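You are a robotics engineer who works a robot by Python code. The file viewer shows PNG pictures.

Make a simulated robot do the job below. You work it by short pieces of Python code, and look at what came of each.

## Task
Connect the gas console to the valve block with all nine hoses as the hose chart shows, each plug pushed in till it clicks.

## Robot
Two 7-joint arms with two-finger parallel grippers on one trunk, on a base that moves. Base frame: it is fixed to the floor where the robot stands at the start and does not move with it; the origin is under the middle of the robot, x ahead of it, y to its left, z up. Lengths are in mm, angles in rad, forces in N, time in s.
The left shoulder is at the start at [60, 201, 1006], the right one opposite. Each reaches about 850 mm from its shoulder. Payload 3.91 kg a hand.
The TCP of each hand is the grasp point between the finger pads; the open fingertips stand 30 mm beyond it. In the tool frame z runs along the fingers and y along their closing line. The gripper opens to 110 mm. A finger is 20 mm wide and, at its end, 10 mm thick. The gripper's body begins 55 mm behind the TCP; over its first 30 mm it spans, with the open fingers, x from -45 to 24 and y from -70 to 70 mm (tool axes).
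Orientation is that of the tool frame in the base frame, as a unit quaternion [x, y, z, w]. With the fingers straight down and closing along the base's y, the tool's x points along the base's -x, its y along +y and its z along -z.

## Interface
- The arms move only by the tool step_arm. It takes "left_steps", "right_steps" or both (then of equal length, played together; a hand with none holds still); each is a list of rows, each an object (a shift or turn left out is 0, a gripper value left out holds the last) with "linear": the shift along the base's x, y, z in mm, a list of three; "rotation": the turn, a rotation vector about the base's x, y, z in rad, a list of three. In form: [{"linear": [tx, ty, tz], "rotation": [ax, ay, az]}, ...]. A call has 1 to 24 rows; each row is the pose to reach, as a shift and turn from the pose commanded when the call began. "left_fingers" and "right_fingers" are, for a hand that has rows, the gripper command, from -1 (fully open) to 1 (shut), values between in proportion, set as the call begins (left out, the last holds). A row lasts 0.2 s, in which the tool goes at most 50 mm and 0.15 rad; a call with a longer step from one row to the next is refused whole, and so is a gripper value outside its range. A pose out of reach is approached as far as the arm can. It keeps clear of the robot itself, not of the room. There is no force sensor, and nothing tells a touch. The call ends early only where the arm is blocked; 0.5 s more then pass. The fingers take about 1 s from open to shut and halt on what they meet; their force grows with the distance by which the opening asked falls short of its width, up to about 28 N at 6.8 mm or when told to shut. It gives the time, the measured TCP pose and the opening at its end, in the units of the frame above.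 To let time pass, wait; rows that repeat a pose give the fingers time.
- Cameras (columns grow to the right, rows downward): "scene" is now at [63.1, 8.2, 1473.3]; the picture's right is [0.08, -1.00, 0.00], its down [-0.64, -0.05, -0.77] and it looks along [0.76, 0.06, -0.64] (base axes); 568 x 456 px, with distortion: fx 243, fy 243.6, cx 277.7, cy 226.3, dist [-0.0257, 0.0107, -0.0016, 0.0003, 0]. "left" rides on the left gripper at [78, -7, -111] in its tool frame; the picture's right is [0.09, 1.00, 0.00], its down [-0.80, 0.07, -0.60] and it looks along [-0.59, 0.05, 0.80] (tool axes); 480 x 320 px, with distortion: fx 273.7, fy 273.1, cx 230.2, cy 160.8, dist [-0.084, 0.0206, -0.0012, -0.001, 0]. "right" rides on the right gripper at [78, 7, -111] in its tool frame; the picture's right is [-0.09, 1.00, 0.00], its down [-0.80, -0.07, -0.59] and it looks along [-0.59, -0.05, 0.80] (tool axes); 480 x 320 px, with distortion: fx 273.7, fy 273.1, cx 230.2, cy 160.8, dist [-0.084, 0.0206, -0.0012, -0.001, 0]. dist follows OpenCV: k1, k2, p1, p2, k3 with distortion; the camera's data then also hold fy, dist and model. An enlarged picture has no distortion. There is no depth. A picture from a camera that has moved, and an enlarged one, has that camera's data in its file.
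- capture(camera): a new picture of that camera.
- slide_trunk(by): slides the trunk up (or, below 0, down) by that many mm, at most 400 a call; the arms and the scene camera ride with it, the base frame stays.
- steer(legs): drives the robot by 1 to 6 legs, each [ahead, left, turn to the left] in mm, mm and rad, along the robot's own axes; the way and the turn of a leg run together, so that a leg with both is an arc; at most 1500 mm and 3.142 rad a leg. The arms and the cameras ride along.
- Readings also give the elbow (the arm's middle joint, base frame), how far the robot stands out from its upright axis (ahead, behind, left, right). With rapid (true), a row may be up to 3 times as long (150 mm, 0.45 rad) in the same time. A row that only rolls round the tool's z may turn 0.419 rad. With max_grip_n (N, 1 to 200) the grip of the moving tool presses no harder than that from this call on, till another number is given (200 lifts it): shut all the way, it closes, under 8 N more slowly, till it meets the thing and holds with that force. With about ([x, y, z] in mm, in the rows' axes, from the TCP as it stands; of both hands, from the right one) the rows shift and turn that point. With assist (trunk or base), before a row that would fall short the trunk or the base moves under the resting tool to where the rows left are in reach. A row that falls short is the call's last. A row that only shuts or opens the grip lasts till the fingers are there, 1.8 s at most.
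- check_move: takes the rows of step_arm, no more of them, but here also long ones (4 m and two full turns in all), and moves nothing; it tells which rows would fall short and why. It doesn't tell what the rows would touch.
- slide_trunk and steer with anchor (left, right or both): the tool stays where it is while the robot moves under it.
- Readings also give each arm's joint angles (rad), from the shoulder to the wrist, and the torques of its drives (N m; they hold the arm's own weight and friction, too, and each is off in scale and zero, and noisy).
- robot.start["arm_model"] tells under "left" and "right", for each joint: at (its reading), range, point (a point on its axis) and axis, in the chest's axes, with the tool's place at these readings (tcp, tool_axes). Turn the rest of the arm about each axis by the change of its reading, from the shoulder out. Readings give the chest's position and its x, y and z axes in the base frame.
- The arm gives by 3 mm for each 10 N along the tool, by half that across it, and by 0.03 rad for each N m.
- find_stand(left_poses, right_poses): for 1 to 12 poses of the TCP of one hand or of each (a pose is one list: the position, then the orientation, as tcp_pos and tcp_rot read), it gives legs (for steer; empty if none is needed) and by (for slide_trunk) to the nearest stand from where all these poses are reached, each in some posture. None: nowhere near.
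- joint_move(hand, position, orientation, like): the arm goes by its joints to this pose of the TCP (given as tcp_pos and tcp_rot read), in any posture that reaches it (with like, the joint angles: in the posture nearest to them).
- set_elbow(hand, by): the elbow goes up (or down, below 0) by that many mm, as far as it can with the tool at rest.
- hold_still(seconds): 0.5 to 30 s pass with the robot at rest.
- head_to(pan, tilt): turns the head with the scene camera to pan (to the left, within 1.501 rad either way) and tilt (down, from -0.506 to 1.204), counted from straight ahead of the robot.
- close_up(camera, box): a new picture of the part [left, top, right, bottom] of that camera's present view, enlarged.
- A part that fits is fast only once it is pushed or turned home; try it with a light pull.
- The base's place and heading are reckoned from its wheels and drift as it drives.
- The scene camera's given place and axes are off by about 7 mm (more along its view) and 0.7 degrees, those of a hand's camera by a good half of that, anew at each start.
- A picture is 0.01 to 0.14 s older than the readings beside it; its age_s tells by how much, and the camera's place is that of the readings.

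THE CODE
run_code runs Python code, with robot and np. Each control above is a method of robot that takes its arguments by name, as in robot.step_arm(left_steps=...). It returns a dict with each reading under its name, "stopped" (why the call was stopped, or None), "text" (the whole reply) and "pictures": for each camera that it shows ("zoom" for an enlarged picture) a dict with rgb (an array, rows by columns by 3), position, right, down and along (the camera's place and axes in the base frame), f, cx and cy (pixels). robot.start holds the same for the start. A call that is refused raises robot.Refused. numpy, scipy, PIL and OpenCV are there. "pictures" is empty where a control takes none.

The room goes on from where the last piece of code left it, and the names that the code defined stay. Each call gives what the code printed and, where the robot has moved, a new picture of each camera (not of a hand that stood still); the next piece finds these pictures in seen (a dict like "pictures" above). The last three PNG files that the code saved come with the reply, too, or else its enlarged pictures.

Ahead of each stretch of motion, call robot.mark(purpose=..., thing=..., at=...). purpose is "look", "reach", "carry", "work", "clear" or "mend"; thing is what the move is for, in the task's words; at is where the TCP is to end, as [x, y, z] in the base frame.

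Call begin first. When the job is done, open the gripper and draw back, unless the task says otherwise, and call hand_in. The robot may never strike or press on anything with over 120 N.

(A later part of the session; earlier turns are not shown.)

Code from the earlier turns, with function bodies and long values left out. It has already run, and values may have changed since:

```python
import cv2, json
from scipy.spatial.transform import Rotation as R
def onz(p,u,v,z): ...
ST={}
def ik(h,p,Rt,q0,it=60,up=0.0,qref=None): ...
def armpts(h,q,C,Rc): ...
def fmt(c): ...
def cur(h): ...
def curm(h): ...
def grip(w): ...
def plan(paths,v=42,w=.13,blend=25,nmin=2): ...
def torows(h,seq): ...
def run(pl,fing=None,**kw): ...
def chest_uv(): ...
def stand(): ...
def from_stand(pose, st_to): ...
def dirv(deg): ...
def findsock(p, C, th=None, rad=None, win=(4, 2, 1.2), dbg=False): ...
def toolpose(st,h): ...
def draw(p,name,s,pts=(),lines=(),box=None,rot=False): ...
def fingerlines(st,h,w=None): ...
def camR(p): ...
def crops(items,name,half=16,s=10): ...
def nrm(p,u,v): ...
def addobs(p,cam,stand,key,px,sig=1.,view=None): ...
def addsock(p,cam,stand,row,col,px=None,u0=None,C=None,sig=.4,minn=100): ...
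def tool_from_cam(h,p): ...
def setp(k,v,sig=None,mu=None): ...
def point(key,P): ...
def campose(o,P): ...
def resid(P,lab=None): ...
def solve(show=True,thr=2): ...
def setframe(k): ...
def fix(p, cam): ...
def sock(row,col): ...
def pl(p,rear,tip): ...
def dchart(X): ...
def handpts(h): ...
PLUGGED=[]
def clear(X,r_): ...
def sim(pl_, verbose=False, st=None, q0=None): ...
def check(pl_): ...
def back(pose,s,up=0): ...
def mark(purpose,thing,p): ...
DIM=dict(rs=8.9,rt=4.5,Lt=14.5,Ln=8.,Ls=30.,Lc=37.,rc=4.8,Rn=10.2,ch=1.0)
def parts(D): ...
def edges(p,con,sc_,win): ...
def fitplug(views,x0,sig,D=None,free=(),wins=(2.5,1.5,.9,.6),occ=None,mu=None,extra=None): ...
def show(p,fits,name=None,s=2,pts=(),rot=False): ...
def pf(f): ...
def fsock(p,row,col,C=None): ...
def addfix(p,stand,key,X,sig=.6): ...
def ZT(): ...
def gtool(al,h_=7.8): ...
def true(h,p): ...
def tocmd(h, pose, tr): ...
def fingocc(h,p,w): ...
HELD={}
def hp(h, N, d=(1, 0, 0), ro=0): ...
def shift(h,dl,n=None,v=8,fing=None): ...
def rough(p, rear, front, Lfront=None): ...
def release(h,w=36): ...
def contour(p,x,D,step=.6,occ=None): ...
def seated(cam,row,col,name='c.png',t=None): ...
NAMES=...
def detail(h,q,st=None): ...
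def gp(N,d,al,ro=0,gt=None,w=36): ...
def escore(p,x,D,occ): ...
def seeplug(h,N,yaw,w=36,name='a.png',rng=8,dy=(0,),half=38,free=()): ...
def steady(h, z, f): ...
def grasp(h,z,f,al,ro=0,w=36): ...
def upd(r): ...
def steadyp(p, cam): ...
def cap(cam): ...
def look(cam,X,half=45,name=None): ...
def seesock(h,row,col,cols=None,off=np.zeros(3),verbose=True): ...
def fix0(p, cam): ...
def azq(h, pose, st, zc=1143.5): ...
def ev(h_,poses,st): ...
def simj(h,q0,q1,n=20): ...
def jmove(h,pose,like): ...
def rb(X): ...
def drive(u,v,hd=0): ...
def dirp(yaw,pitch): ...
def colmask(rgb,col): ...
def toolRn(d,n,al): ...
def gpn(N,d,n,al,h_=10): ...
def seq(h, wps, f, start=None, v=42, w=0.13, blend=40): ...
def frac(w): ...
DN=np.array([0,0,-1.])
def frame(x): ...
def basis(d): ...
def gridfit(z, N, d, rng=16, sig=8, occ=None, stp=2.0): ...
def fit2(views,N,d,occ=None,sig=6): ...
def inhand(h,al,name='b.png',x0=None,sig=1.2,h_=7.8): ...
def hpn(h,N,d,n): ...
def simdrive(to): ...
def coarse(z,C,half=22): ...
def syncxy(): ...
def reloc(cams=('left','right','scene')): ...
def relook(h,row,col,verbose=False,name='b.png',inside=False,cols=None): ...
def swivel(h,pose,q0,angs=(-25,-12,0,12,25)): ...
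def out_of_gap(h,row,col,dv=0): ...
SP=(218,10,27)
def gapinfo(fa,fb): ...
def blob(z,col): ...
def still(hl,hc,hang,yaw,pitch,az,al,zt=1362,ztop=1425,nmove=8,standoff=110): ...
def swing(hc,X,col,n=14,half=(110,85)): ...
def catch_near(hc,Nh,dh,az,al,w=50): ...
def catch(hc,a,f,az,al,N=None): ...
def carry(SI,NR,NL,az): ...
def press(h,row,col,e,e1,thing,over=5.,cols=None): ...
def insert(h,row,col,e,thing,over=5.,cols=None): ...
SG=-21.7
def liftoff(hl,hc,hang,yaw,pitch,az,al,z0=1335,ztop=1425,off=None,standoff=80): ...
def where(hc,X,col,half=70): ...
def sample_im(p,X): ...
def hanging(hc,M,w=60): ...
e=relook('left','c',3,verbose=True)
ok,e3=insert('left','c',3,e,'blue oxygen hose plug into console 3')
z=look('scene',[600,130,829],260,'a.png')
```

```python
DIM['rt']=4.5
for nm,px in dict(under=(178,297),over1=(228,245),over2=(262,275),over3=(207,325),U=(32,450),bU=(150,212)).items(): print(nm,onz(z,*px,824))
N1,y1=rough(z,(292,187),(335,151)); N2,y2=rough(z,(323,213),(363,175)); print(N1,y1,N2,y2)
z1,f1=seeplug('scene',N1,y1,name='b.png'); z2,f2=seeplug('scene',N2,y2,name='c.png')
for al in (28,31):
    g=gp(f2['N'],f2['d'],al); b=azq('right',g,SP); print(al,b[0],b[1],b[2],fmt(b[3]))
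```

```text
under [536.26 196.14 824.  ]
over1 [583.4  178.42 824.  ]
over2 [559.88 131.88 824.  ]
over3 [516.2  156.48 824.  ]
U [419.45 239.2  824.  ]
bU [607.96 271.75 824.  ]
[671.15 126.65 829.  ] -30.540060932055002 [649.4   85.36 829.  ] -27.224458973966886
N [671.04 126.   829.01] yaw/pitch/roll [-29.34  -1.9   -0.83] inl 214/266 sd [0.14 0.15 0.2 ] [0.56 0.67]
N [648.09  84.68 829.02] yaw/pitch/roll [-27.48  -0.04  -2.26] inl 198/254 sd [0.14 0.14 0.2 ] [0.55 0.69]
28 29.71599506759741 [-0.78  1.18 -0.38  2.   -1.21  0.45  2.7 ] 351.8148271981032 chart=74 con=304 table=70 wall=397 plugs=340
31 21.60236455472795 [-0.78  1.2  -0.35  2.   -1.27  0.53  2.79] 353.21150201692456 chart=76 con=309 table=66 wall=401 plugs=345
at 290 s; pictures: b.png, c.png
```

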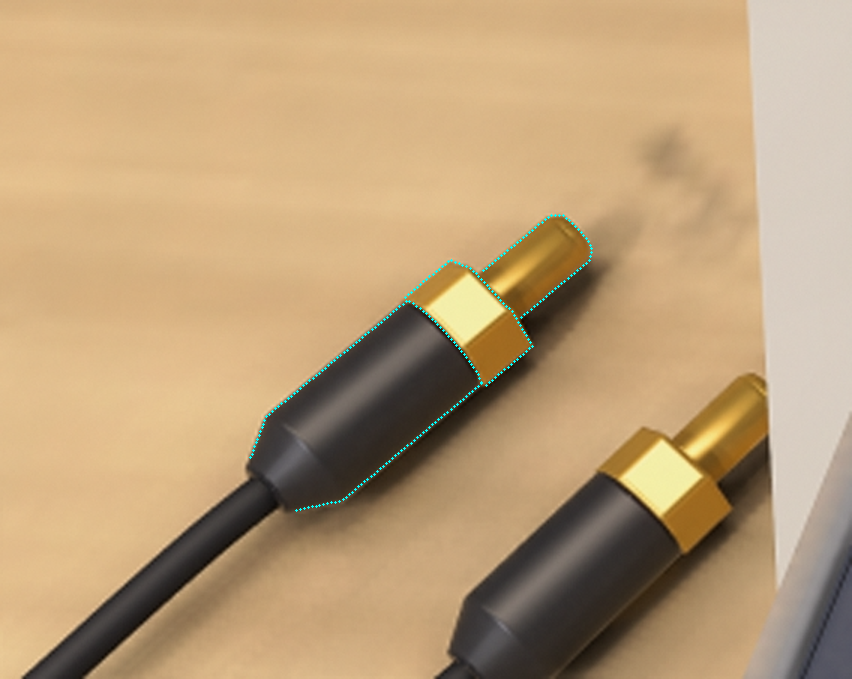

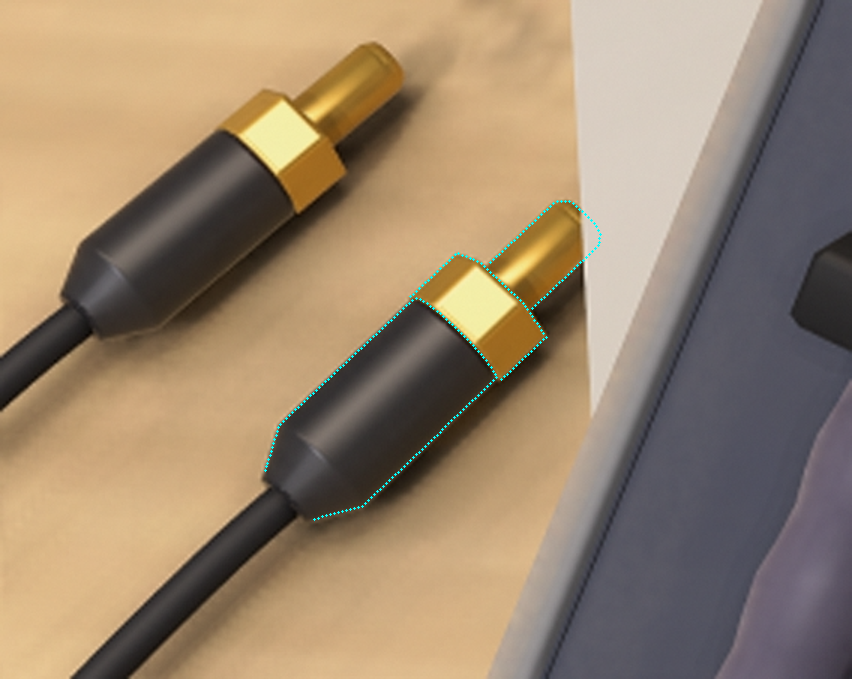

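```python
BK1,BK2=f1,f2
al=31
HELD['right']=(gtool(al)-SG*np.array([-np.cos(np.radians(al)),0,np.sin(np.radians(al))]),np.array([-np.cos(np.radians(al)),0,np.sin(np.radians(al))]))
hang=np.array([495,222.])
def rep(n,h,pose,st):
    b=azq(h,pose,st)
    print('  ',n,'none' if b is None else f'{b[0]:.0f} {b[1]} ext {b[2]:.0f} {fmt(b[3])}')
for st in [SP,(140,0,25),(70,-20,25),(70,-60,15),(40,0,10)]:
    print(st)
    rep('grasp','right',gp(f2['N'],f2['d'],al),st)
    for yaw in (st[2]+15,):
        rep('top','right',hp('right',[*(hang+60*dirv(yaw+14)[:2]),1425],dirp(yaw,48)),st)
    for az in (-52,-35):
        gc=gpn([*hang,894],DN,dirv(az),31)
        rep('catch %d'%az,'left',gc,st); rep('standoff','left',back(gc,150,20),st)
```

```text
(218, 10, 27)
   grasp 22 [-0.78  1.2  -0.35  2.   -1.27  0.53  2.79] ext 353 chart=76 con=309 table=66 wall=401 plugs=345
   top 60 [-0.65  0.2   0.71  1.81 -1.58  1.15  1.53] ext 402 chart=178 con=425 table=269 wall=537 plugs=430
   catch -52 38 [ 0.06  0.87 -0.32  2.27  1.54  0.93 -0.08] ext 275 chart=278 con=551 table=101 wall=531 plugs=581
   standoff 42 [0.72 0.36 0.06 2.23 0.74 1.   0.51] ext 287 chart=407 con=692 table=198 wall=610 plugs=713
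   catch -35 21 [ 0.07  0.92 -0.3   2.44  2.01  1.03 -0.35] ext 224 chart=254 con=541 table=101 wall=556 plugs=567
   standoff 13 [ 0.35  0.28 -0.54  2.52  1.1   1.    0.17] ext 199 chart=392 con=682 table=198 wall=661 plugs=698
(140, 0, 25)
   grasp 57 [-0.68  1.22 -0.42  1.78 -1.1   0.51  2.43] ext 409 chart=76 con=309 table=66 wall=401 plugs=345
   top 60 [-0.75  0.22  0.36  1.74 -1.59  0.91  1.49] ext 420 chart=251 con=507 table=269 wall=539 plugs=509
   catch -52 58 [ 0.02  0.9  -0.27  2.07  1.52  0.9   0.15] ext 333 chart=278 con=551 table=101 wall=531 plugs=581
   standoff 57 [ 0.2   0.49 -0.4   2.08  0.99  1.11  0.49] ext 329 chart=423 con=692 table=198 wall=610 plugs=713
   catch -35 40 [ 0.92  1.13  0.77  2.25 -0.25 -0.22  1.69] ext 281 chart=254 con=541 table=101 wall=556 plugs=567
   standoff 25 [ 0.17  0.37 -0.48  2.41  1.32  0.94  0.26] ext 234 chart=392 con=682 table=198 wall=661 plugs=698
(70, -20, 25)
   grasp 60 [-0.56  1.26 -0.42  1.53 -0.92  0.56  2.12] ext 468 chart=76 con=309 table=66 wall=401 plugs=345
   top 60 [-0.88  0.29  0.01  1.62 -1.56  0.68  1.43] ext 449 chart=311 con=541 table=269 wall=539 plugs=576
   catch -52 60 [-0.09  0.99 -0.34  1.82  1.47  0.96  0.39] ext 400 chart=278 con=551 table=101 wall=531 plugs=581
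   standoff 60 [ 0.07  0.63 -0.44  1.87  1.08  1.16  0.61] ext 387 chart=423 con=692 table=198 wall=610 plugs=713
   catch -35 60 [-0.13  0.96 -0.32  2.02  1.94  0.88  0.15] ext 347 chart=254 con=541 table=101 wall=556 plugs=567
   standoff 44 [ 0.13  0.47 -0.35  2.22  1.38  0.88  0.42] ext 291 chart=392 con=682 table=198 wall=661 plugs=698
(70, -60, 15)
   grasp 60 [-0.69  1.42 -0.34  1.23 -0.76  0.73  1.92] ext 532 chart=76 con=309 table=66 wall=401 plugs=345
   top 60 [-1.13  0.6  -0.14  1.31 -1.44  0.77  1.42] ext 516 chart=337 con=549 table=269 wall=549 plugs=604
   catch -52 60 [ 0.19  0.88 -0.35  1.85  1.37  1.01  0.36] ext 391 chart=278 con=551 table=101 wall=531 plugs=581
   standoff 60 [ 0.37  0.55 -0.44  1.84  0.99  1.25  0.58] ext 395 chart=423 con=692 table=198 wall=610 plugs=713
   catch -35 60 [0.8  0.86 0.42 2.06 1.62 0.41 0.03] ext 336 chart=254 con=541 table=101 wall=556 plugs=567
   standoff 47 [ 0.41  0.39 -0.41  2.18  1.24  1.01  0.43] ext 301 chart=392 con=682 table=198 wall=661 plugs=698
(40, 0, 10)
   grasp 60 [-0.65  1.4  -0.36  1.24 -0.79  0.65  1.84] ext 529 chart=76 con=309 table=66 wall=401 plugs=345
   top 60 [-1.1   0.54 -0.13  1.37 -1.46  0.75  1.43] ext 503 chart=377 con=554 table=269 wall=554 plugs=631
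   catch -52 60 [ 0.13  0.88 -0.35  1.93  1.55  0.95  0.28] ext 370 chart=278 con=551 table=101 wall=531 plugs=581
   standoff 60 [ 0.31  0.5  -0.45  1.99  1.1   1.14  0.53] ext 355 chart=423 con=692 table=198 wall=610 plugs=713
   catch -35 53 [ 1.05  1.08  0.82  2.12 -0.33 -0.19  1.86] ext 318 chart=254 con=541 table=101 wall=556 plugs=567
   standoff 33 [ 0.31  0.36 -0.44  2.32  1.44  0.92  0.32] ext 259 chart=392 con=682 table=198 wall=661 plugs=698
at 290 s; pictures: none, as the robot has not moved
```

```python
SP2=(80,-20,22)
tL=from_stand(gpn([470,400,1150],DN,dirv(-52),31),SP2)
tR=from_stand(gp([610,90,1150],f2['d'],31),SP2)
print(tL[0],tR[0])
pl_=plan({'left':[back(cur('left'),70),back(cur('left'),150,20),tL],'right':[tR]},v=45,w=.14,blend=45)
Q=sim(pl_); print(Q); check(pl_)
```

```text
[ 715.19 -112.35 1183.22] [ 714.2  -447.05 1173.09]
21 rows: l.chart=44@1 l.con=30@0 l.table=245@0 l.wall=220@0 l.plugs=83@0 l.ik=-0@15 l.lim=44@20 r.chart=123@20 r.con=135@20 r.table=267@10 r.wall=284@20 r.plugs=229@20 r.ik=-0@20 r.lim=87@0 b.arms=101@3
{'left': array([-0.12,  0.52, -0.78,  1.44,  1.03,  1.57,  1.04]), 'right': array([-1.29,  0.97, -1.22,  1.46,  0.07,  1.08,  1.12])}
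every row is in reach
at 290 s; pictures: scene
```

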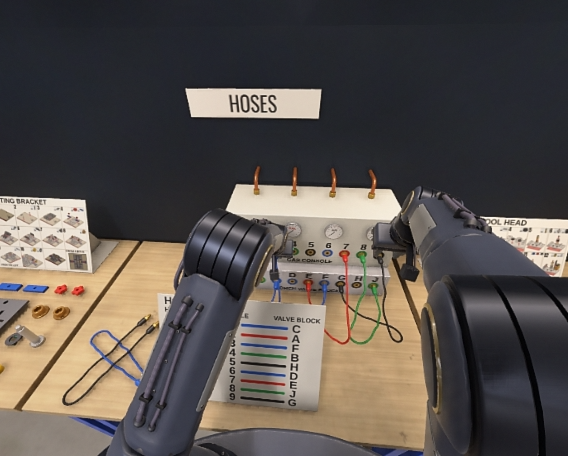

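```python
mark('clear','blue oxygen hose plug in console 3',tL[0]); release('left',36); run(pl_,fing={'left':grip(60)})
if simdrive(SP2)>25:
    mark('reach','black hose plug',gp([610,90,1150],f2['d'],31)[0]); drive(*SP2); syncxy()
    z2,f2=seeplug('scene',BK2['N'],-27.5,name='b.png',rng=12)
    look('scene',[540,170,829],220,'a.png')
```

```text
left tcp [ 828.79 -311.89 1014.3 ] err [ 1.29 -0.2   1.46] [-0.26 -0.28 -0.04] w 35.6 q [-0.72  0.99 -0.67  1.49  0.14  0.36  0.21] t 291.0
left tcp [ 714.6  -113.36 1182.5 ] err [-0.6  -1.01 -0.72] [-0.03 -0.07  0.  ] w 59.5 q [-0.17  0.53 -0.84  1.45  1.06  1.58  1.03] t 296.3
right tcp [ 715.24 -447.17 1172.  ] err [ 1.04 -0.13 -1.09] [-0.11  0.18  0.05] w 36.2 q [-1.33  1.29 -1.64  1.46  0.6   1.2   0.75] t 296.3
l.chart=83 l.con=112 l.table=268 l.wall=280 l.plugs=168 r.chart=38 r.con=96 r.table=268 r.wall=283 r.plugs=147 legL=162 legR=137
left carried cmd - measured [ 2.51 -1.75 -0.68] [ 0.01  0.18 -0.25]
right carried cmd - measured [ 0.97 -5.24  2.59] [ 0.46 -0.05 -0.03]
drive None [ 81.22 -18.57  21.4 ] 299.0
N [647.43  86.37 829.  ] yaw/pitch/roll [-27.34  -0.19  46.98] inl 187/229 sd [0.16 0.07 0.2 ] [0.28 0.54]
at 299 s; pictures: scene, right, left, b.png, a.png
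```

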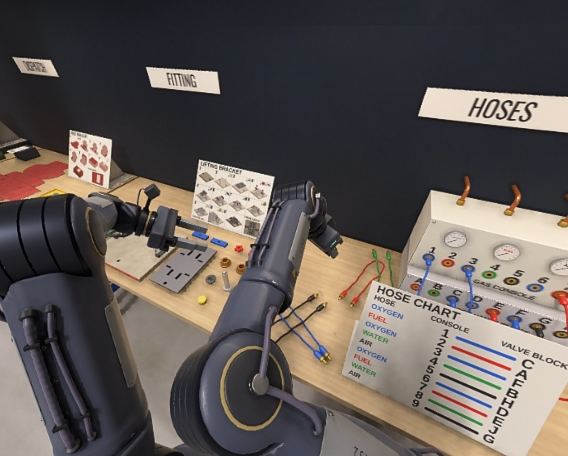

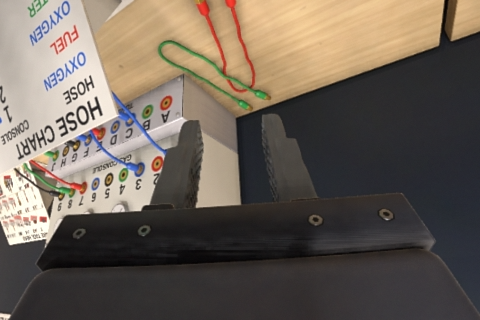

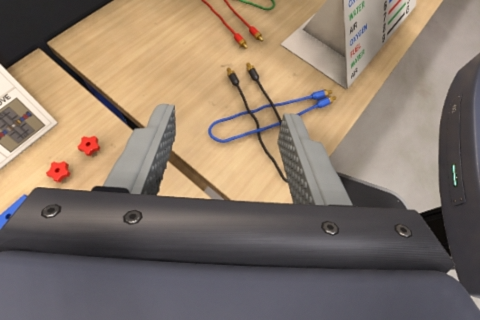

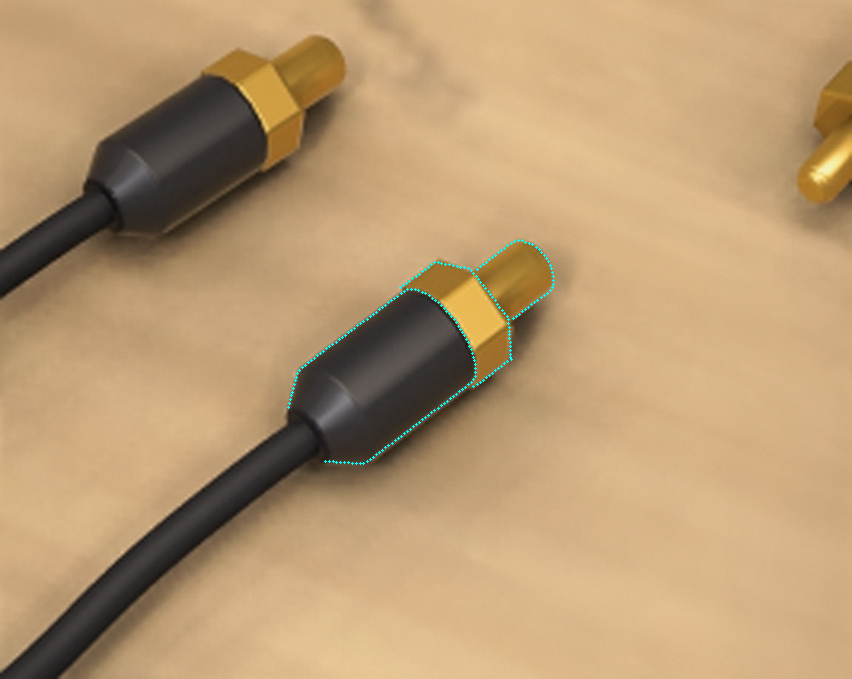

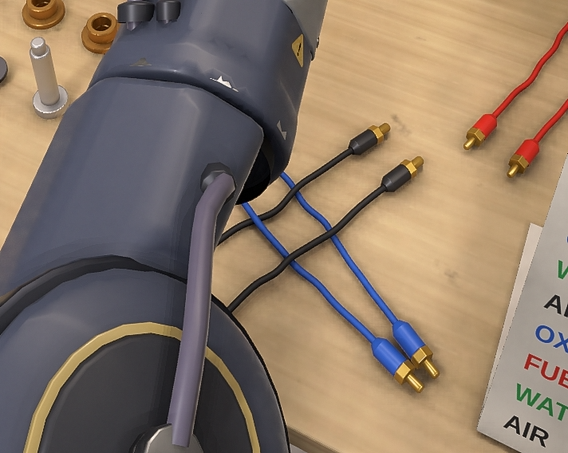

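```python
al=30; g=gp(f2['N'],f2['d'],al)
pl_=plan({'right':[back(g,120,10),back(g,38)]},v=42,blend=40); Q=sim(pl_); print(Q['right'],detail('right',Q['right'])); print(detail('right',np.array(ST['right_joint angles'])))
swivel('right',g,Q['right'],angs=(-50,-35,-20,0,20))
print(robot.check_move(right_steps=torows('right',pl_['right']))['text'])
```

```text
9 rows: r.chart=85@8 r.con=328@8 r.table=101@8 r.wall=417@8 r.plugs=358@8 r.ik=-0@6 r.lim=57@8 b.arms=56@5
[-1.03  1.49 -0.99  1.57  0.44  0.51  1.11] body=85 nose=120 flange=126 link1=129 | elbow [ 276.  125. 1266.]
body=173 nose=197 flange=220 link1=239 | elbow [ 185.   93. 1336.]
  swivel -50 body=77 nose=112 link2=117 flange=117 | elbow [ 249.  152. 1170.]
  swivel -35 body=77 nose=112 link2=117 flange=117 | elbow [ 280.  139. 1220.]
  swivel -20 body=77 nose=112 link2=117 flange=117 | elbow [ 318.  115. 1259.]
  swivel 0 body=77 nose=112 link2=117 flange=117 | elbow [ 374.   73. 1291.]
  swivel 20 body=77 nose=112 link2=117 flange=117 | elbow [ 432.   19. 1298.]
every row is in reach
at 299 s; pictures: scene
```

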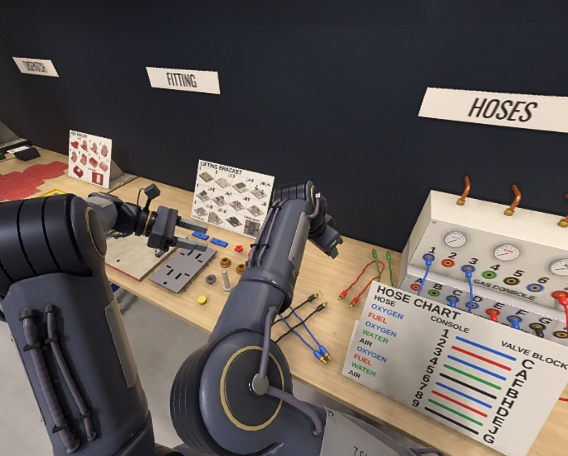

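```python
mark('reach','black hose plug',g[0]); run(pl_,fing={'right':grip(36)})
zr,fr=seeplug('right',f2['N'],np.degrees(f2['x'][3]),rng=6); print(detail('right',np.array(ST['right_joint angles'])))
```

```text
right tcp [600.09 109.93 884.  ] err [-1.43 -0.17 -1.26] [-0.19  0.16  0.21] w 36.2 q [-1.13  1.68 -1.22  1.58  0.94  0.66  0.77] t 301.8
N [649.48  83.96 829.04] yaw/pitch/roll [-26.96  -0.47  -3.26] inl 172/184 sd [0.32 0.19 0.19] [0.25 0.41]
body=86 nose=120 flange=126 link1=129 | elbow [ 233.  149. 1211.]
at 302 s; pictures: scene, right, a.png
```

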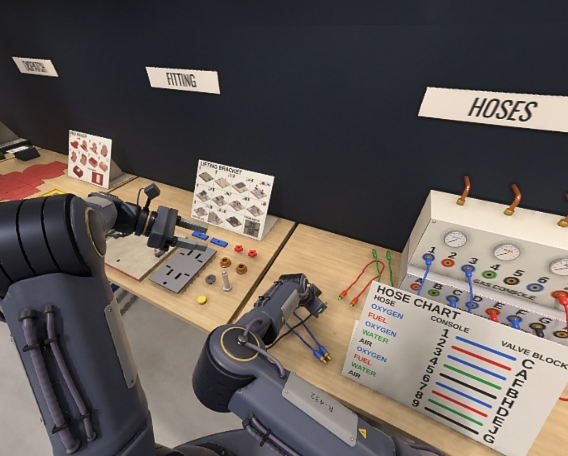

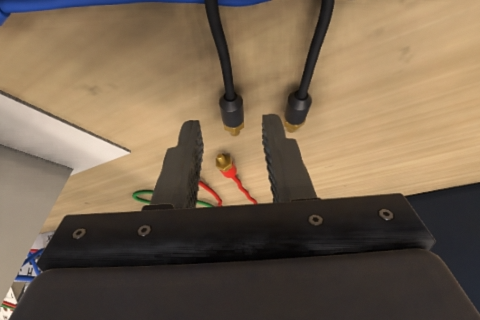

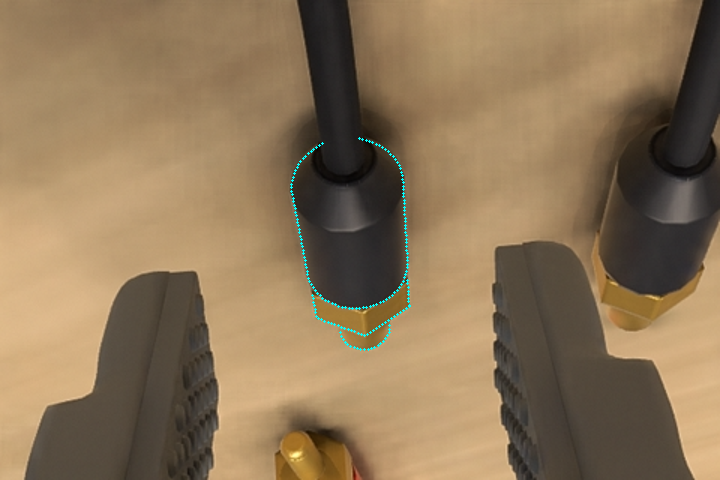

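```python
grasp('right',zr,fr,al); zi,fi=inhand('right',al)
hang=np.array([478,232.]); YW=37
top=lambda z_,hg=hang,yaw=YW: hp('right',[*(np.array(hg)+60*dirv(yaw+14)[:2]),z_],dirp(yaw,48))
N0=fi['N']
wR=[hp('right',N0+[-10,6,70],dirp(-26,12)),hp('right',[585,170,1090],dirp(0,35)),hp('right',[525,265,1240],dirp(28,46)),top(1325)]
gc=gpn([500,220,894],DN,dirv(-52),31)
pl_=plan({'right':wR,'left':[back(gc,200,40)]},v=38,blend=60); Q=sim(pl_); print(Q); check(pl_)
```

```text
4 rows: r.chart=75@3 r.con=306@3 r.table=67@3 r.wall=398@3 r.plugs=342@3 r.ik=-0@1 r.lim=40@0 b.arms=54@0
right tcp [619.1   99.43 850.2 ] err [-2.31 -0.5  -1.49] [-0.26  0.17  0.08] w 36.2 q [-1.04  1.72 -1.18  1.53  0.95  0.58  0.76] t 303.1
right tcp [619.45  99.2  850.4 ] err [-1.96 -0.72 -1.29] [-0.26  0.17  0.08] w 16.4 q [-1.04  1.72 -1.19  1.53  0.95  0.59  0.76] t 303.8
inl 100/113 in hand N [-15.49  -0.06  36.4 ] was [-16.87   0.    36.51] tilt 30.5 yaw -0.3 | world d [0.888, -0.46, -0.007]
15 rows: l.chart=472@14 l.con=732@0 l.table=244@14 l.wall=553@0 l.plugs=757@14 l.ik=-0@5 l.lim=43@0 r.chart=78@0 r.con=315@0 r.table=78@0 r.wall=406@0 r.plugs=346@0 r.ik=-0@2 r.lim=34@0 b.arms=-10@4
{'left': array([-0.05,  0.51, -0.78,  1.89,  1.04,  1.38,  0.61]), 'right': array([-1.85,  0.92, -1.39,  1.82,  0.  , -0.01,  0.6 ])}
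every row is in reach
at 304 s; pictures: scene, right, b.png
```

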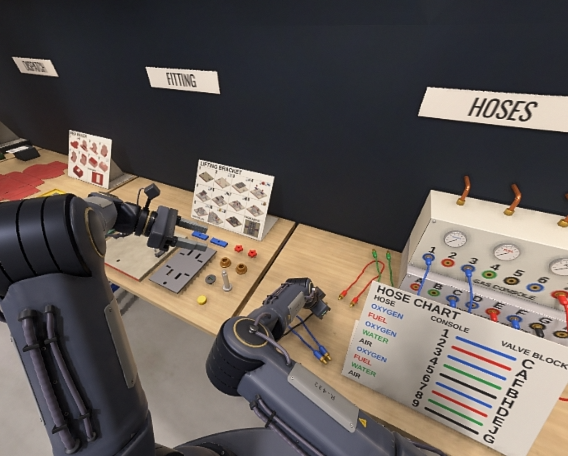

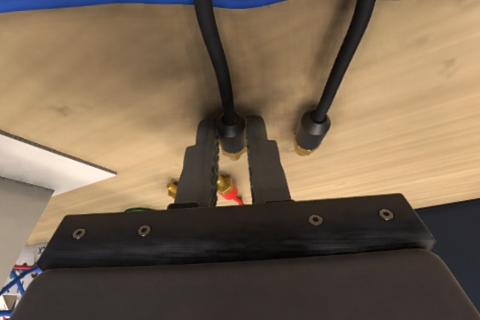

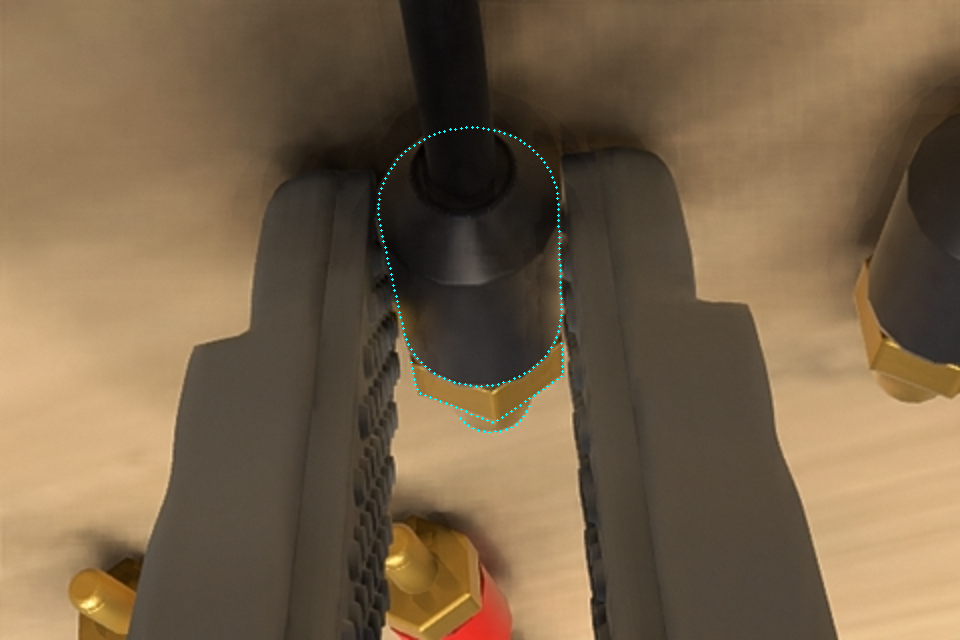

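```python
C,Rc=chest_uv()
def elbows(pl_):
    Q={h:np.array(ST[h+'_joint angles']) for h in('left','right')}
    for i in range(len(next(iter(pl_.values())))):
        PT={}
        for h in Q:
            if h in pl_: p,Rm=pl_[h][i]; Q[h],e=ik(h,Rc.T@(p-C),Rc.T@Rm,Q[h],it=16,up=.04)
            PT[h]=armpts(h,Q[h],C,Rc)
        (X1,r1),(X2,r2)=PT['left'],PT['right']; D=np.linalg.norm(X1[:,None]-X2[None],axis=2)-r1[:,None]-r2[None]; a,b=np.unravel_index(D.argmin(),D.shape)
        print(i,round(D.min()),NAMES[a],NAMES[b],X1[96].round(),X2[96].round(),Q['right'])
elbows(pl_)
wR=[hp('right',N0+[-2,2,70],dirp(-18,10)),hp('right',[620,130,1060],dirp(15,28)),hp('right',[545,240,1220],dirp(35,44)),top(1325)]
pl_=plan({'right':wR,'left':[back(gc,200,40)]},v=38,blend=60); Q=sim(pl_); elbows(pl_)
print(ST['right_elbow'] if 'right_elbow' in ST else ST.keys())
```

```text
0 56 upper3 fore9 [ 194.  324. 1425.] [ 245.  150. 1197.] [-1.09  1.72 -1.19  1.56  0.88  0.56  0.83]
1 27 upper4 fore9 [ 191.  324. 1426.] [ 209.  151. 1204.] [-1.2   1.71 -1.23  1.62  0.79  0.54  0.91]
2 2 upper4 fore9 [ 189.  325. 1427.] [ 176.  148. 1212.] [-1.31  1.7  -1.25  1.68  0.71  0.5   0.96]
3 -10 upper4 fore9 [ 187.  325. 1427.] [ 147.  140. 1224.] [-1.4   1.67 -1.27  1.74  0.63  0.45  0.97]
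4 -10 upper4 fore9 [ 185.  326. 1428.] [ 120.  131. 1237.] [-1.48  1.64 -1.29  1.79  0.56  0.4   0.98]
5 -1 upper4 fore9 [ 184.  327. 1428.] [  96.  120. 1246.] [-1.56  1.61 -1.31  1.83  0.49  0.34  0.98]
6 10 upper4 fore8 [ 183.  328. 1428.] [  76.  107. 1258.] [-1.63  1.57 -1.34  1.87  0.42  0.29  0.97]
7 25 upper4 fore7 [ 182.  329. 1428.] [  60.   92. 1273.] [-1.69  1.52 -1.36  1.9   0.36  0.23  0.94]
8 41 upper3 fore6 [ 182.  330. 1427.] [  50.   75. 1293.] [-1.74  1.45 -1.38  1.92  0.31  0.16  0.91]
9 57 upper3 fore5 [ 181.  332. 1427.] [  44.   57. 1315.] [-1.78  1.37 -1.39  1.92  0.25  0.09  0.86]
10 75 upper3 fore4 [ 181.  334. 1426.] [  43.   37. 1339.] [-1.81  1.29 -1.4   1.92  0.2   0.03  0.81]
11 96 upper2 fore3 [ 182.  336. 1425.] [  48.   14. 1365.] [-1.83  1.18 -1.4   1.9   0.14 -0.01  0.74]
12 116 upper2 fore2 [ 182.  338. 1424.] [  59.  -12. 1393.] [-1.84  1.07 -1.4   1.88  0.08 -0.03  0.68]
13 130 upper1 wrist [ 183.  340. 1422.] [  73.  -37. 1415.] [-1.84  0.96 -1.4   1.84  0.02 -0.02  0.62]
14 134 upper1 wrist [ 183.  341. 1422.] [  79.  -47. 1424.] [-1.85  0.92 -1.39  1.82  0.   -0.01  0.6 ]
16 rows: l.chart=472@15 l.con=732@0 l.table=244@15 l.wall=553@0 l.plugs=757@15 l.ik=-0@5 l.lim=43@0 r.chart=71@2 r.con=309@0 r.table=79@0 r.wall=406@0 r.plugs=339@1 r.ik=-0@13 r.lim=37@0 b.arms=35@2
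0 61 upper3 fore9 [ 194.  324. 1425.] [ 252.  148. 1207.] [-1.08  1.69 -1.17  1.57  0.89  0.52  0.76]
1 42 upper3 fore9 [ 191.  324. 1426.] [ 229.  144. 1231.] [-1.15  1.62 -1.16  1.68  0.83  0.41  0.72]
2 35 upper3 fore9 [ 189.  325. 1427.] [ 211.  136. 1259.] [-1.22  1.54 -1.15  1.77  0.78  0.29  0.65]
3 46 upper3 fore9 [ 187.  325. 1427.] [ 202.  122. 1291.] [-1.26  1.45 -1.12  1.86  0.73  0.15  0.57]
4 65 upper2 fore9 [ 186.  326. 1428.] [ 197.  103. 1324.] [-1.29  1.33 -1.09  1.94  0.68  0.02  0.48]
5 94 upper2 fore9 [ 184.  327. 1428.] [ 196.   79. 1357.] [-1.31  1.22 -1.07  2.01  0.61 -0.11  0.39]
6 126 upper2 fore9 [ 183.  328. 1428.] [ 192.   53. 1385.] [-1.34  1.11 -1.06  2.06  0.55 -0.21  0.32]
7 148 upper2 fore7 [ 182.  329. 1428.] [ 181.   29. 1405.] [-1.4   1.02 -1.07  2.09  0.51 -0.27  0.26]
8 158 upper2 fore6 [ 182.  330. 1428.] [ 165.   11. 1416.] [-1.47  0.97 -1.09  2.09  0.5  -0.28  0.21]
9 164 upper2 fore5 [ 181.  331. 1427.] [ 152.   -5. 1425.] [-1.53  0.93 -1.11  2.08  0.5  -0.29  0.16]
10 167 upper2 fore4 [ 181.  333. 1427.] [ 141.  -22. 1432.] [-1.59  0.89 -1.13  2.07  0.49 -0.3   0.12]
11 166 upper2 fore3 [ 181.  334. 1426.] [ 130.  -36. 1436.] [-1.65  0.86 -1.17  2.03  0.5  -0.28  0.07]
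12 160 upper2 fore2 [ 181.  336. 1425.] [ 116.  -46. 1437.] [-1.72  0.85 -1.22  1.98  0.53 -0.22  0.03]
13 150 upper1 wrist [ 182.  338. 1423.] [ 100.  -50. 1433.] [-1.79  0.87 -1.29  1.92  0.57 -0.13  0.  ]
14 138 upper1 wrist [ 182.  340. 1422.] [  86.  -50. 1428.] [-1.83  0.9  -1.36  1.85  0.59 -0.05 -0.01]
15 135 upper1 wrist [ 182.  341. 1422.] [  81.  -49. 1425.] [-1.84  0.91 -1.39  1.82  0.6  -0.02 -0.01]
[193.5, 220.9, 1192.1]
at 304 s; pictures: none, as the robot has not moved
```

```python
if check(pl_):
    mark('carry','black air hose',top(1325)[0]); run(pl_)
    print(detail('right',np.array(ST['right_joint angles'])))
    a=look('left',[520,200,840],170,'a.png'); b=look('scene',[520,200,840],200,'b.png')
```

```text
every row is in reach
right tcp [ 483.11  257.04 1316.2 ] err [-1.66  1.69 -0.9 ] [-0.43 -0.02 -0.1 ] w 16.6 q [-1.14  0.43 -0.23  1.81 -1.84  0.7   1.92] t 310.4
left tcp [ 380.97  372.45 1070.3 ] err [-0.64  0.91  0.07] [-0.11 -0.18  0.06] w 59.5 q [-0.09  0.53 -0.85  1.89  1.06  1.41  0.59] t 310.4
upper5=311 body=320 cam=328 upper4=333 | elbow [ 259. -148. 1474.]
at 310 s; pictures: scene, right, left, a.png, b.png
```

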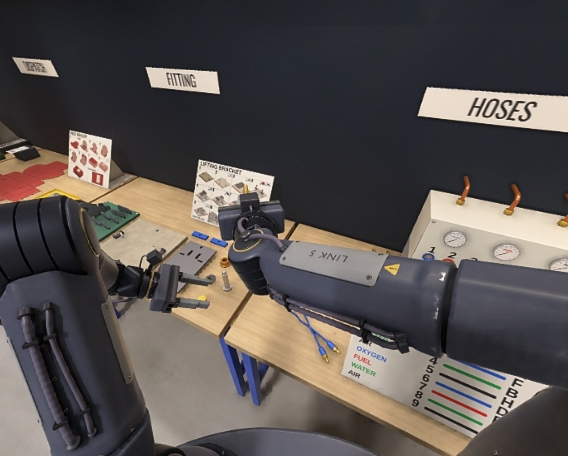

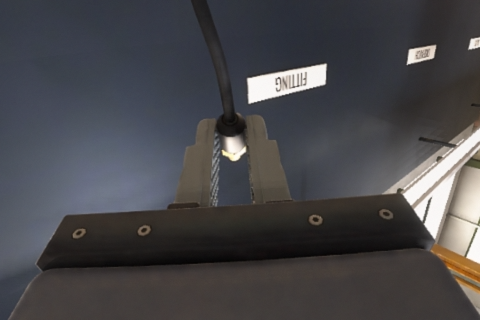

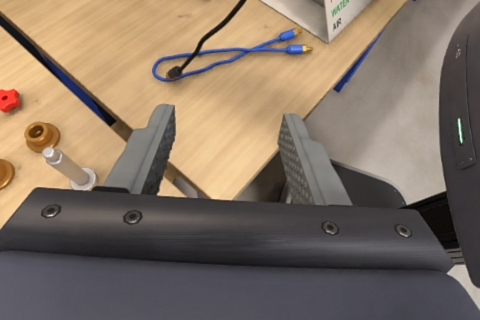

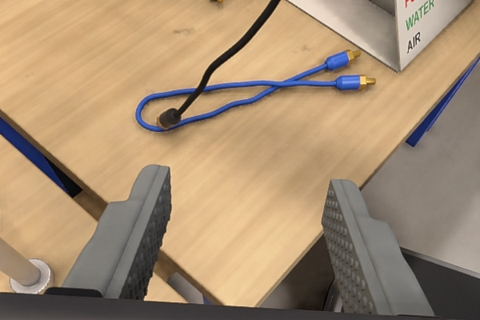

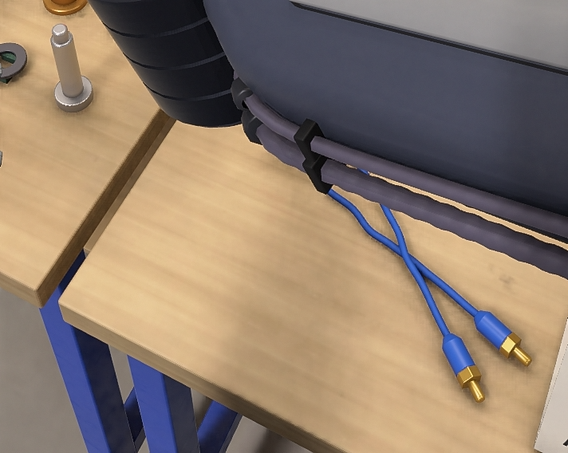

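```python
X=onz(a,168,118,845); print(X, onz(a,160,126,822))
a2=look('left',X,60,'a.png'); a3=look('left',X,60,'b.png')
print(np.abs(a2['rgb'].astype(int)-a3['rgb']).mean())
```

```text
[592.4  236.46 845.  ] [606.72 238.61 822.  ]
6.016508246527778
at 310 s; pictures: a.png, b.png
```

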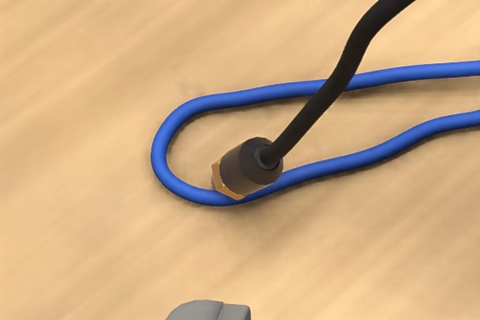

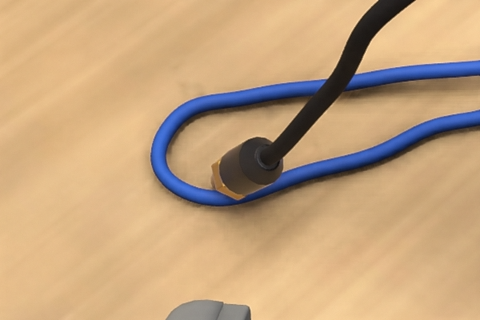

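```python
Xn=onz(a2,232,180,836); print(Xn, onz(a2,268,155,862))
hang=Xn[:2]+[2,0]
pl_,gc=liftoff('right','left',hang,YW,48,-52,31)
Q=sim(pl_); print(Q); check(pl_)
```

```text
[597.45 239.72 836.  ] [578.34 236.23 862.  ]
right largest step 0.59
left largest step 0.29
19 rows: l.chart=336@18 l.con=574@18 l.table=142@18 l.wall=469@18 l.plugs=600@18 l.ik=-0@11 l.lim=60@0 r.chart=275@5 r.con=451@5 r.table=266@0 r.wall=436@18 r.plugs=529@5 r.ik=-0@3 r.lim=86@0 b.arms=135@0
{'left': array([-0.06,  0.95, -0.49,  1.58,  1.33,  1.14,  0.67]), 'right': array([-0.94,  0.5 , -0.3 ,  1.33, -1.27,  0.44,  1.18])}
every row is in reach
at 310 s; pictures: scene
```

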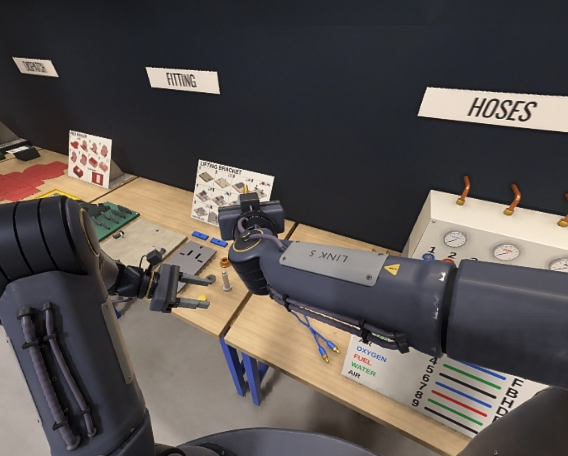

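```python
mark('reach','loose plug of the black air hose',gc[0]); run(pl_)
Xh=np.r_[hang,915]
a=look('left',Xh,70,'a.png'); b=look('scene',Xh,70,'b.png')
```

```text
right tcp [ 605.98  262.83 1417.1 ] err [-0.23 -0.23 -0.  ] [-0.36  0.08 -0.  ] w 16.6 q [-0.89  0.49 -0.21  1.34 -1.33  0.48  1.2 ] t 314.6
left tcp [543.5  309.46 966.3 ] err [-0.88 -0.74 -2.13] [ 0.02 -0.08  0.23] w 59.5 q [-0.13  0.98 -0.59  1.59  1.41  1.2   0.64] t 314.6
at 315 s; pictures: scene, right, left, a.png, b.png
```

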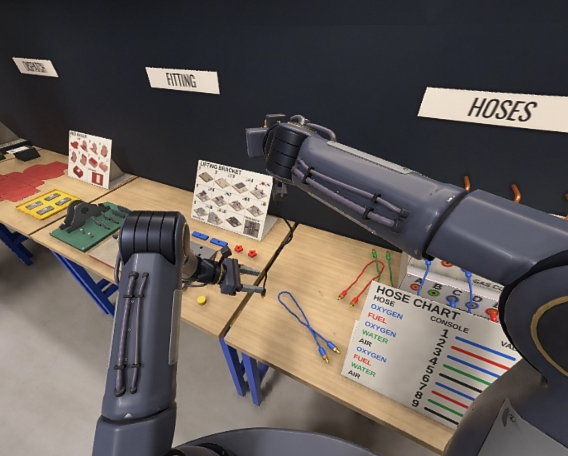

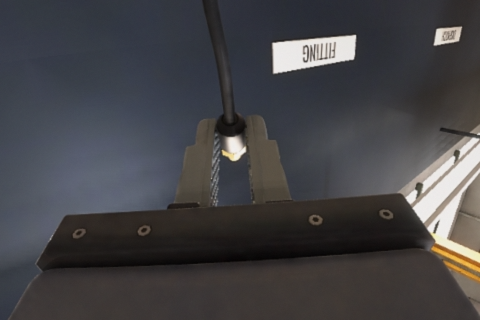

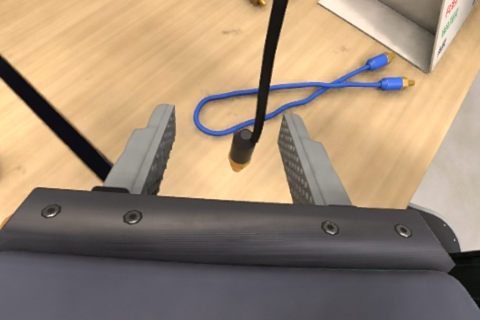

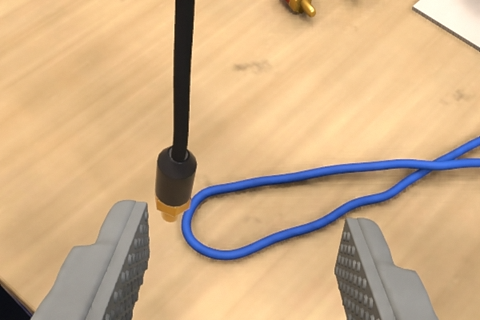

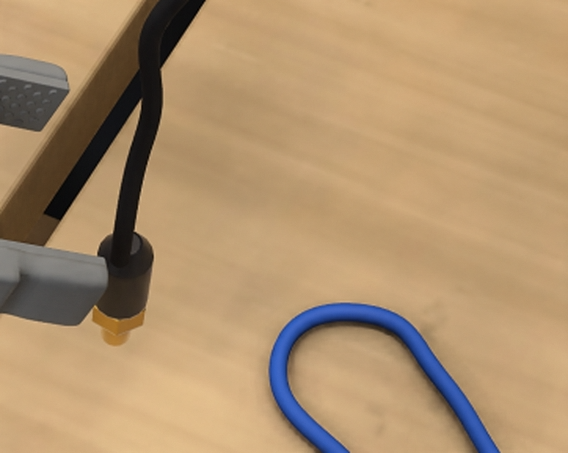

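```python
def colmask(rgb,col):
    hsv=cv2.cvtColor(rgb,cv2.COLOR_RGB2HSV).astype(int); H,S_,V=hsv[...,0],hsv[...,1],hsv[...,2]
    return dict(red=((H<7)|(H>172))&(S_>140)&(V>60),blue=(H>100)&(H<125)&(S_>120)&(V>70),green=(H>50)&(H<85)&(S_>100)&(V>50),black=(V<62))[col]
from PIL import Image
ims=[look('left',Xh,75) for i in range(6)]+[look('scene',Xh+[-20,0,0],75) for i in range(6)]
W=Image.new('RGB',(320*6,213*2))
for i,p in enumerate(ims): W.paste(Image.fromarray(p['rgb']).resize((320,213)),(320*(i%6),213*(i//6)))
W.save('a.png')
```

```text
at 320 s; pictures: a.png
```

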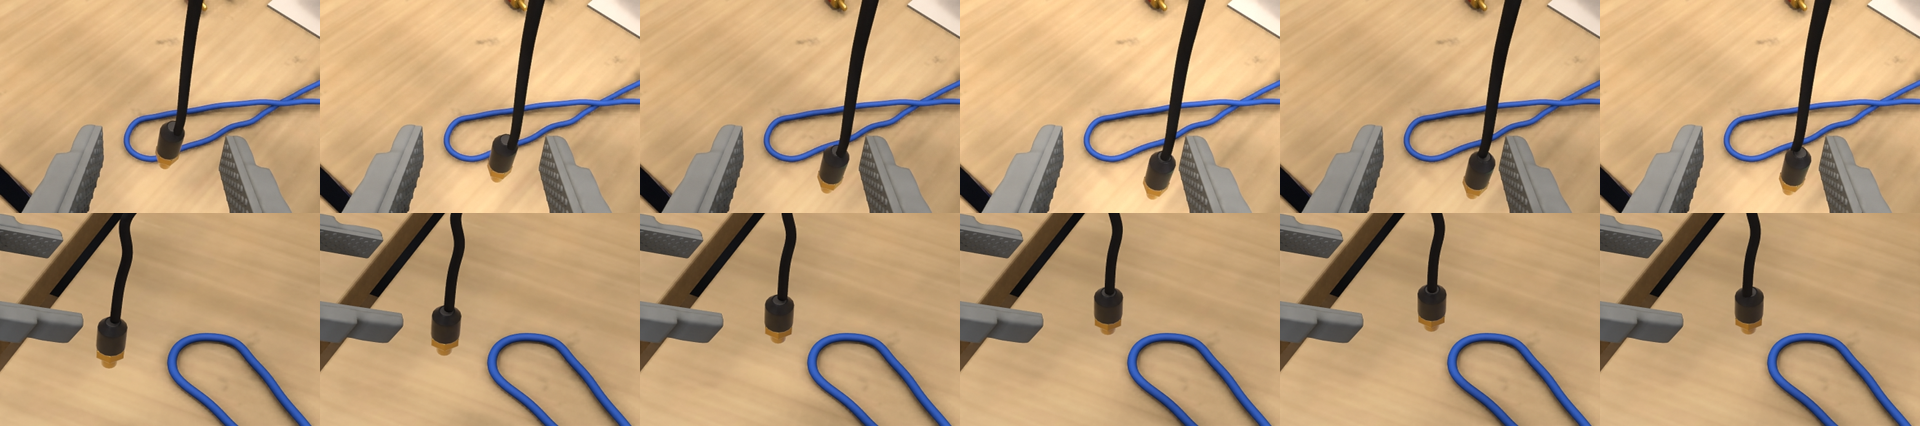

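```python
upd(robot.hold_still(seconds=16))
Xh2=np.array([585,240,915.])
M=swing('left',Xh2,'black',n=14,half=(55,45))
```

```text
middle of the sleeve [571.11 260.37 917.32] [0. 0.]
left amplitudes [0.6 0.1] azimuth 106.0
scene amplitudes [0.2 0. ] azimuth -157.0
at 340 s; pictures: scene, a.png
```

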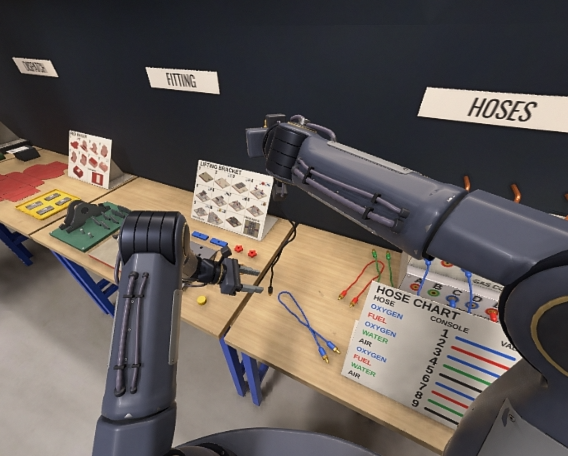

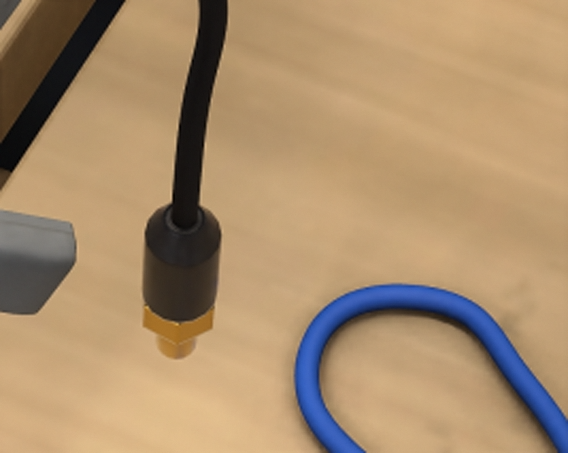

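```python
upd(robot.hold_still(seconds=.5))
a,fh=hanging('left',M)
gc=gpn(fh['N'],fh['d'],dirv(-52),31); p,Rm=cur('left'); print('in tool axes',Rm.T@(gc[0]-p), np.degrees(R.from_matrix(gc[1]@Rm.T).as_rotvec()))
```

```text
[571.37 262.32 891.28] [ 0.01  0.07 -1.  ] 343 385
in tool axes [-18.65   9.95  52.31] [ 4.15 -0.47  0.08]
at 340 s; pictures: scene, a.png, b.png
```

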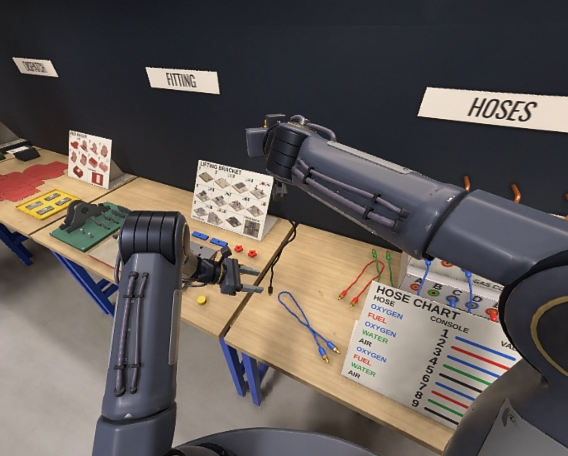

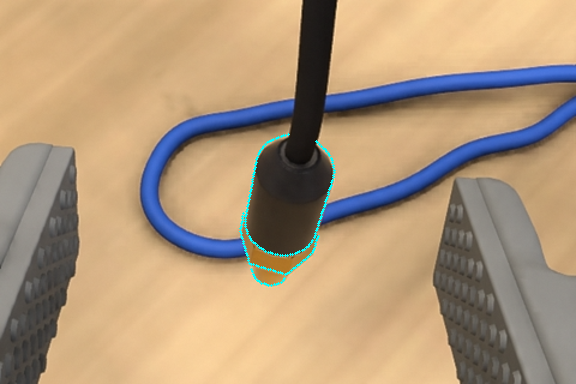

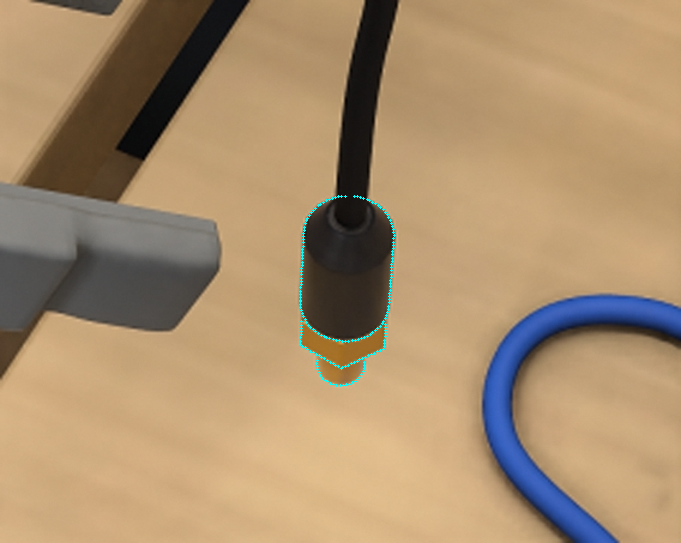

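```python
mark('reach','loose plug of the black air hose',gc[0])
sim(plan({'left':[gc]},v=20,nmin=3))
zi,fi=catch('left',a,fh,-52,31)
```

```text
5 rows: l.chart=293@4 l.con=532@4 l.table=102@4 l.wall=455@4 l.plugs=562@4 l.ik=-0@2 l.lim=83@0 b.arms=129@4
left tcp [561.07 276.17 925.4 ] err [ 0.65 -0.74 -0.7 ] [-0.23 -0.17 -0.07] w 33.5 q [-0.17  1.07 -0.55  1.6   1.51  1.07  0.53] t 341.6
left tcp [560.95 276.43 925.4 ] err [ 0.53 -0.48 -0.7 ] [-0.23 -0.17 -0.07] w 15.4 q [-0.17  1.07 -0.55  1.6   1.51  1.07  0.53] t 342.3
inl 112/116 in hand N [-19.8    0.11  36.79] was [-17.73   0.    35.  ] tilt 31.1 yaw 0.0 | world d [0.009, 0.066, -0.998]
at 342 s; pictures: scene, left, c.png
```

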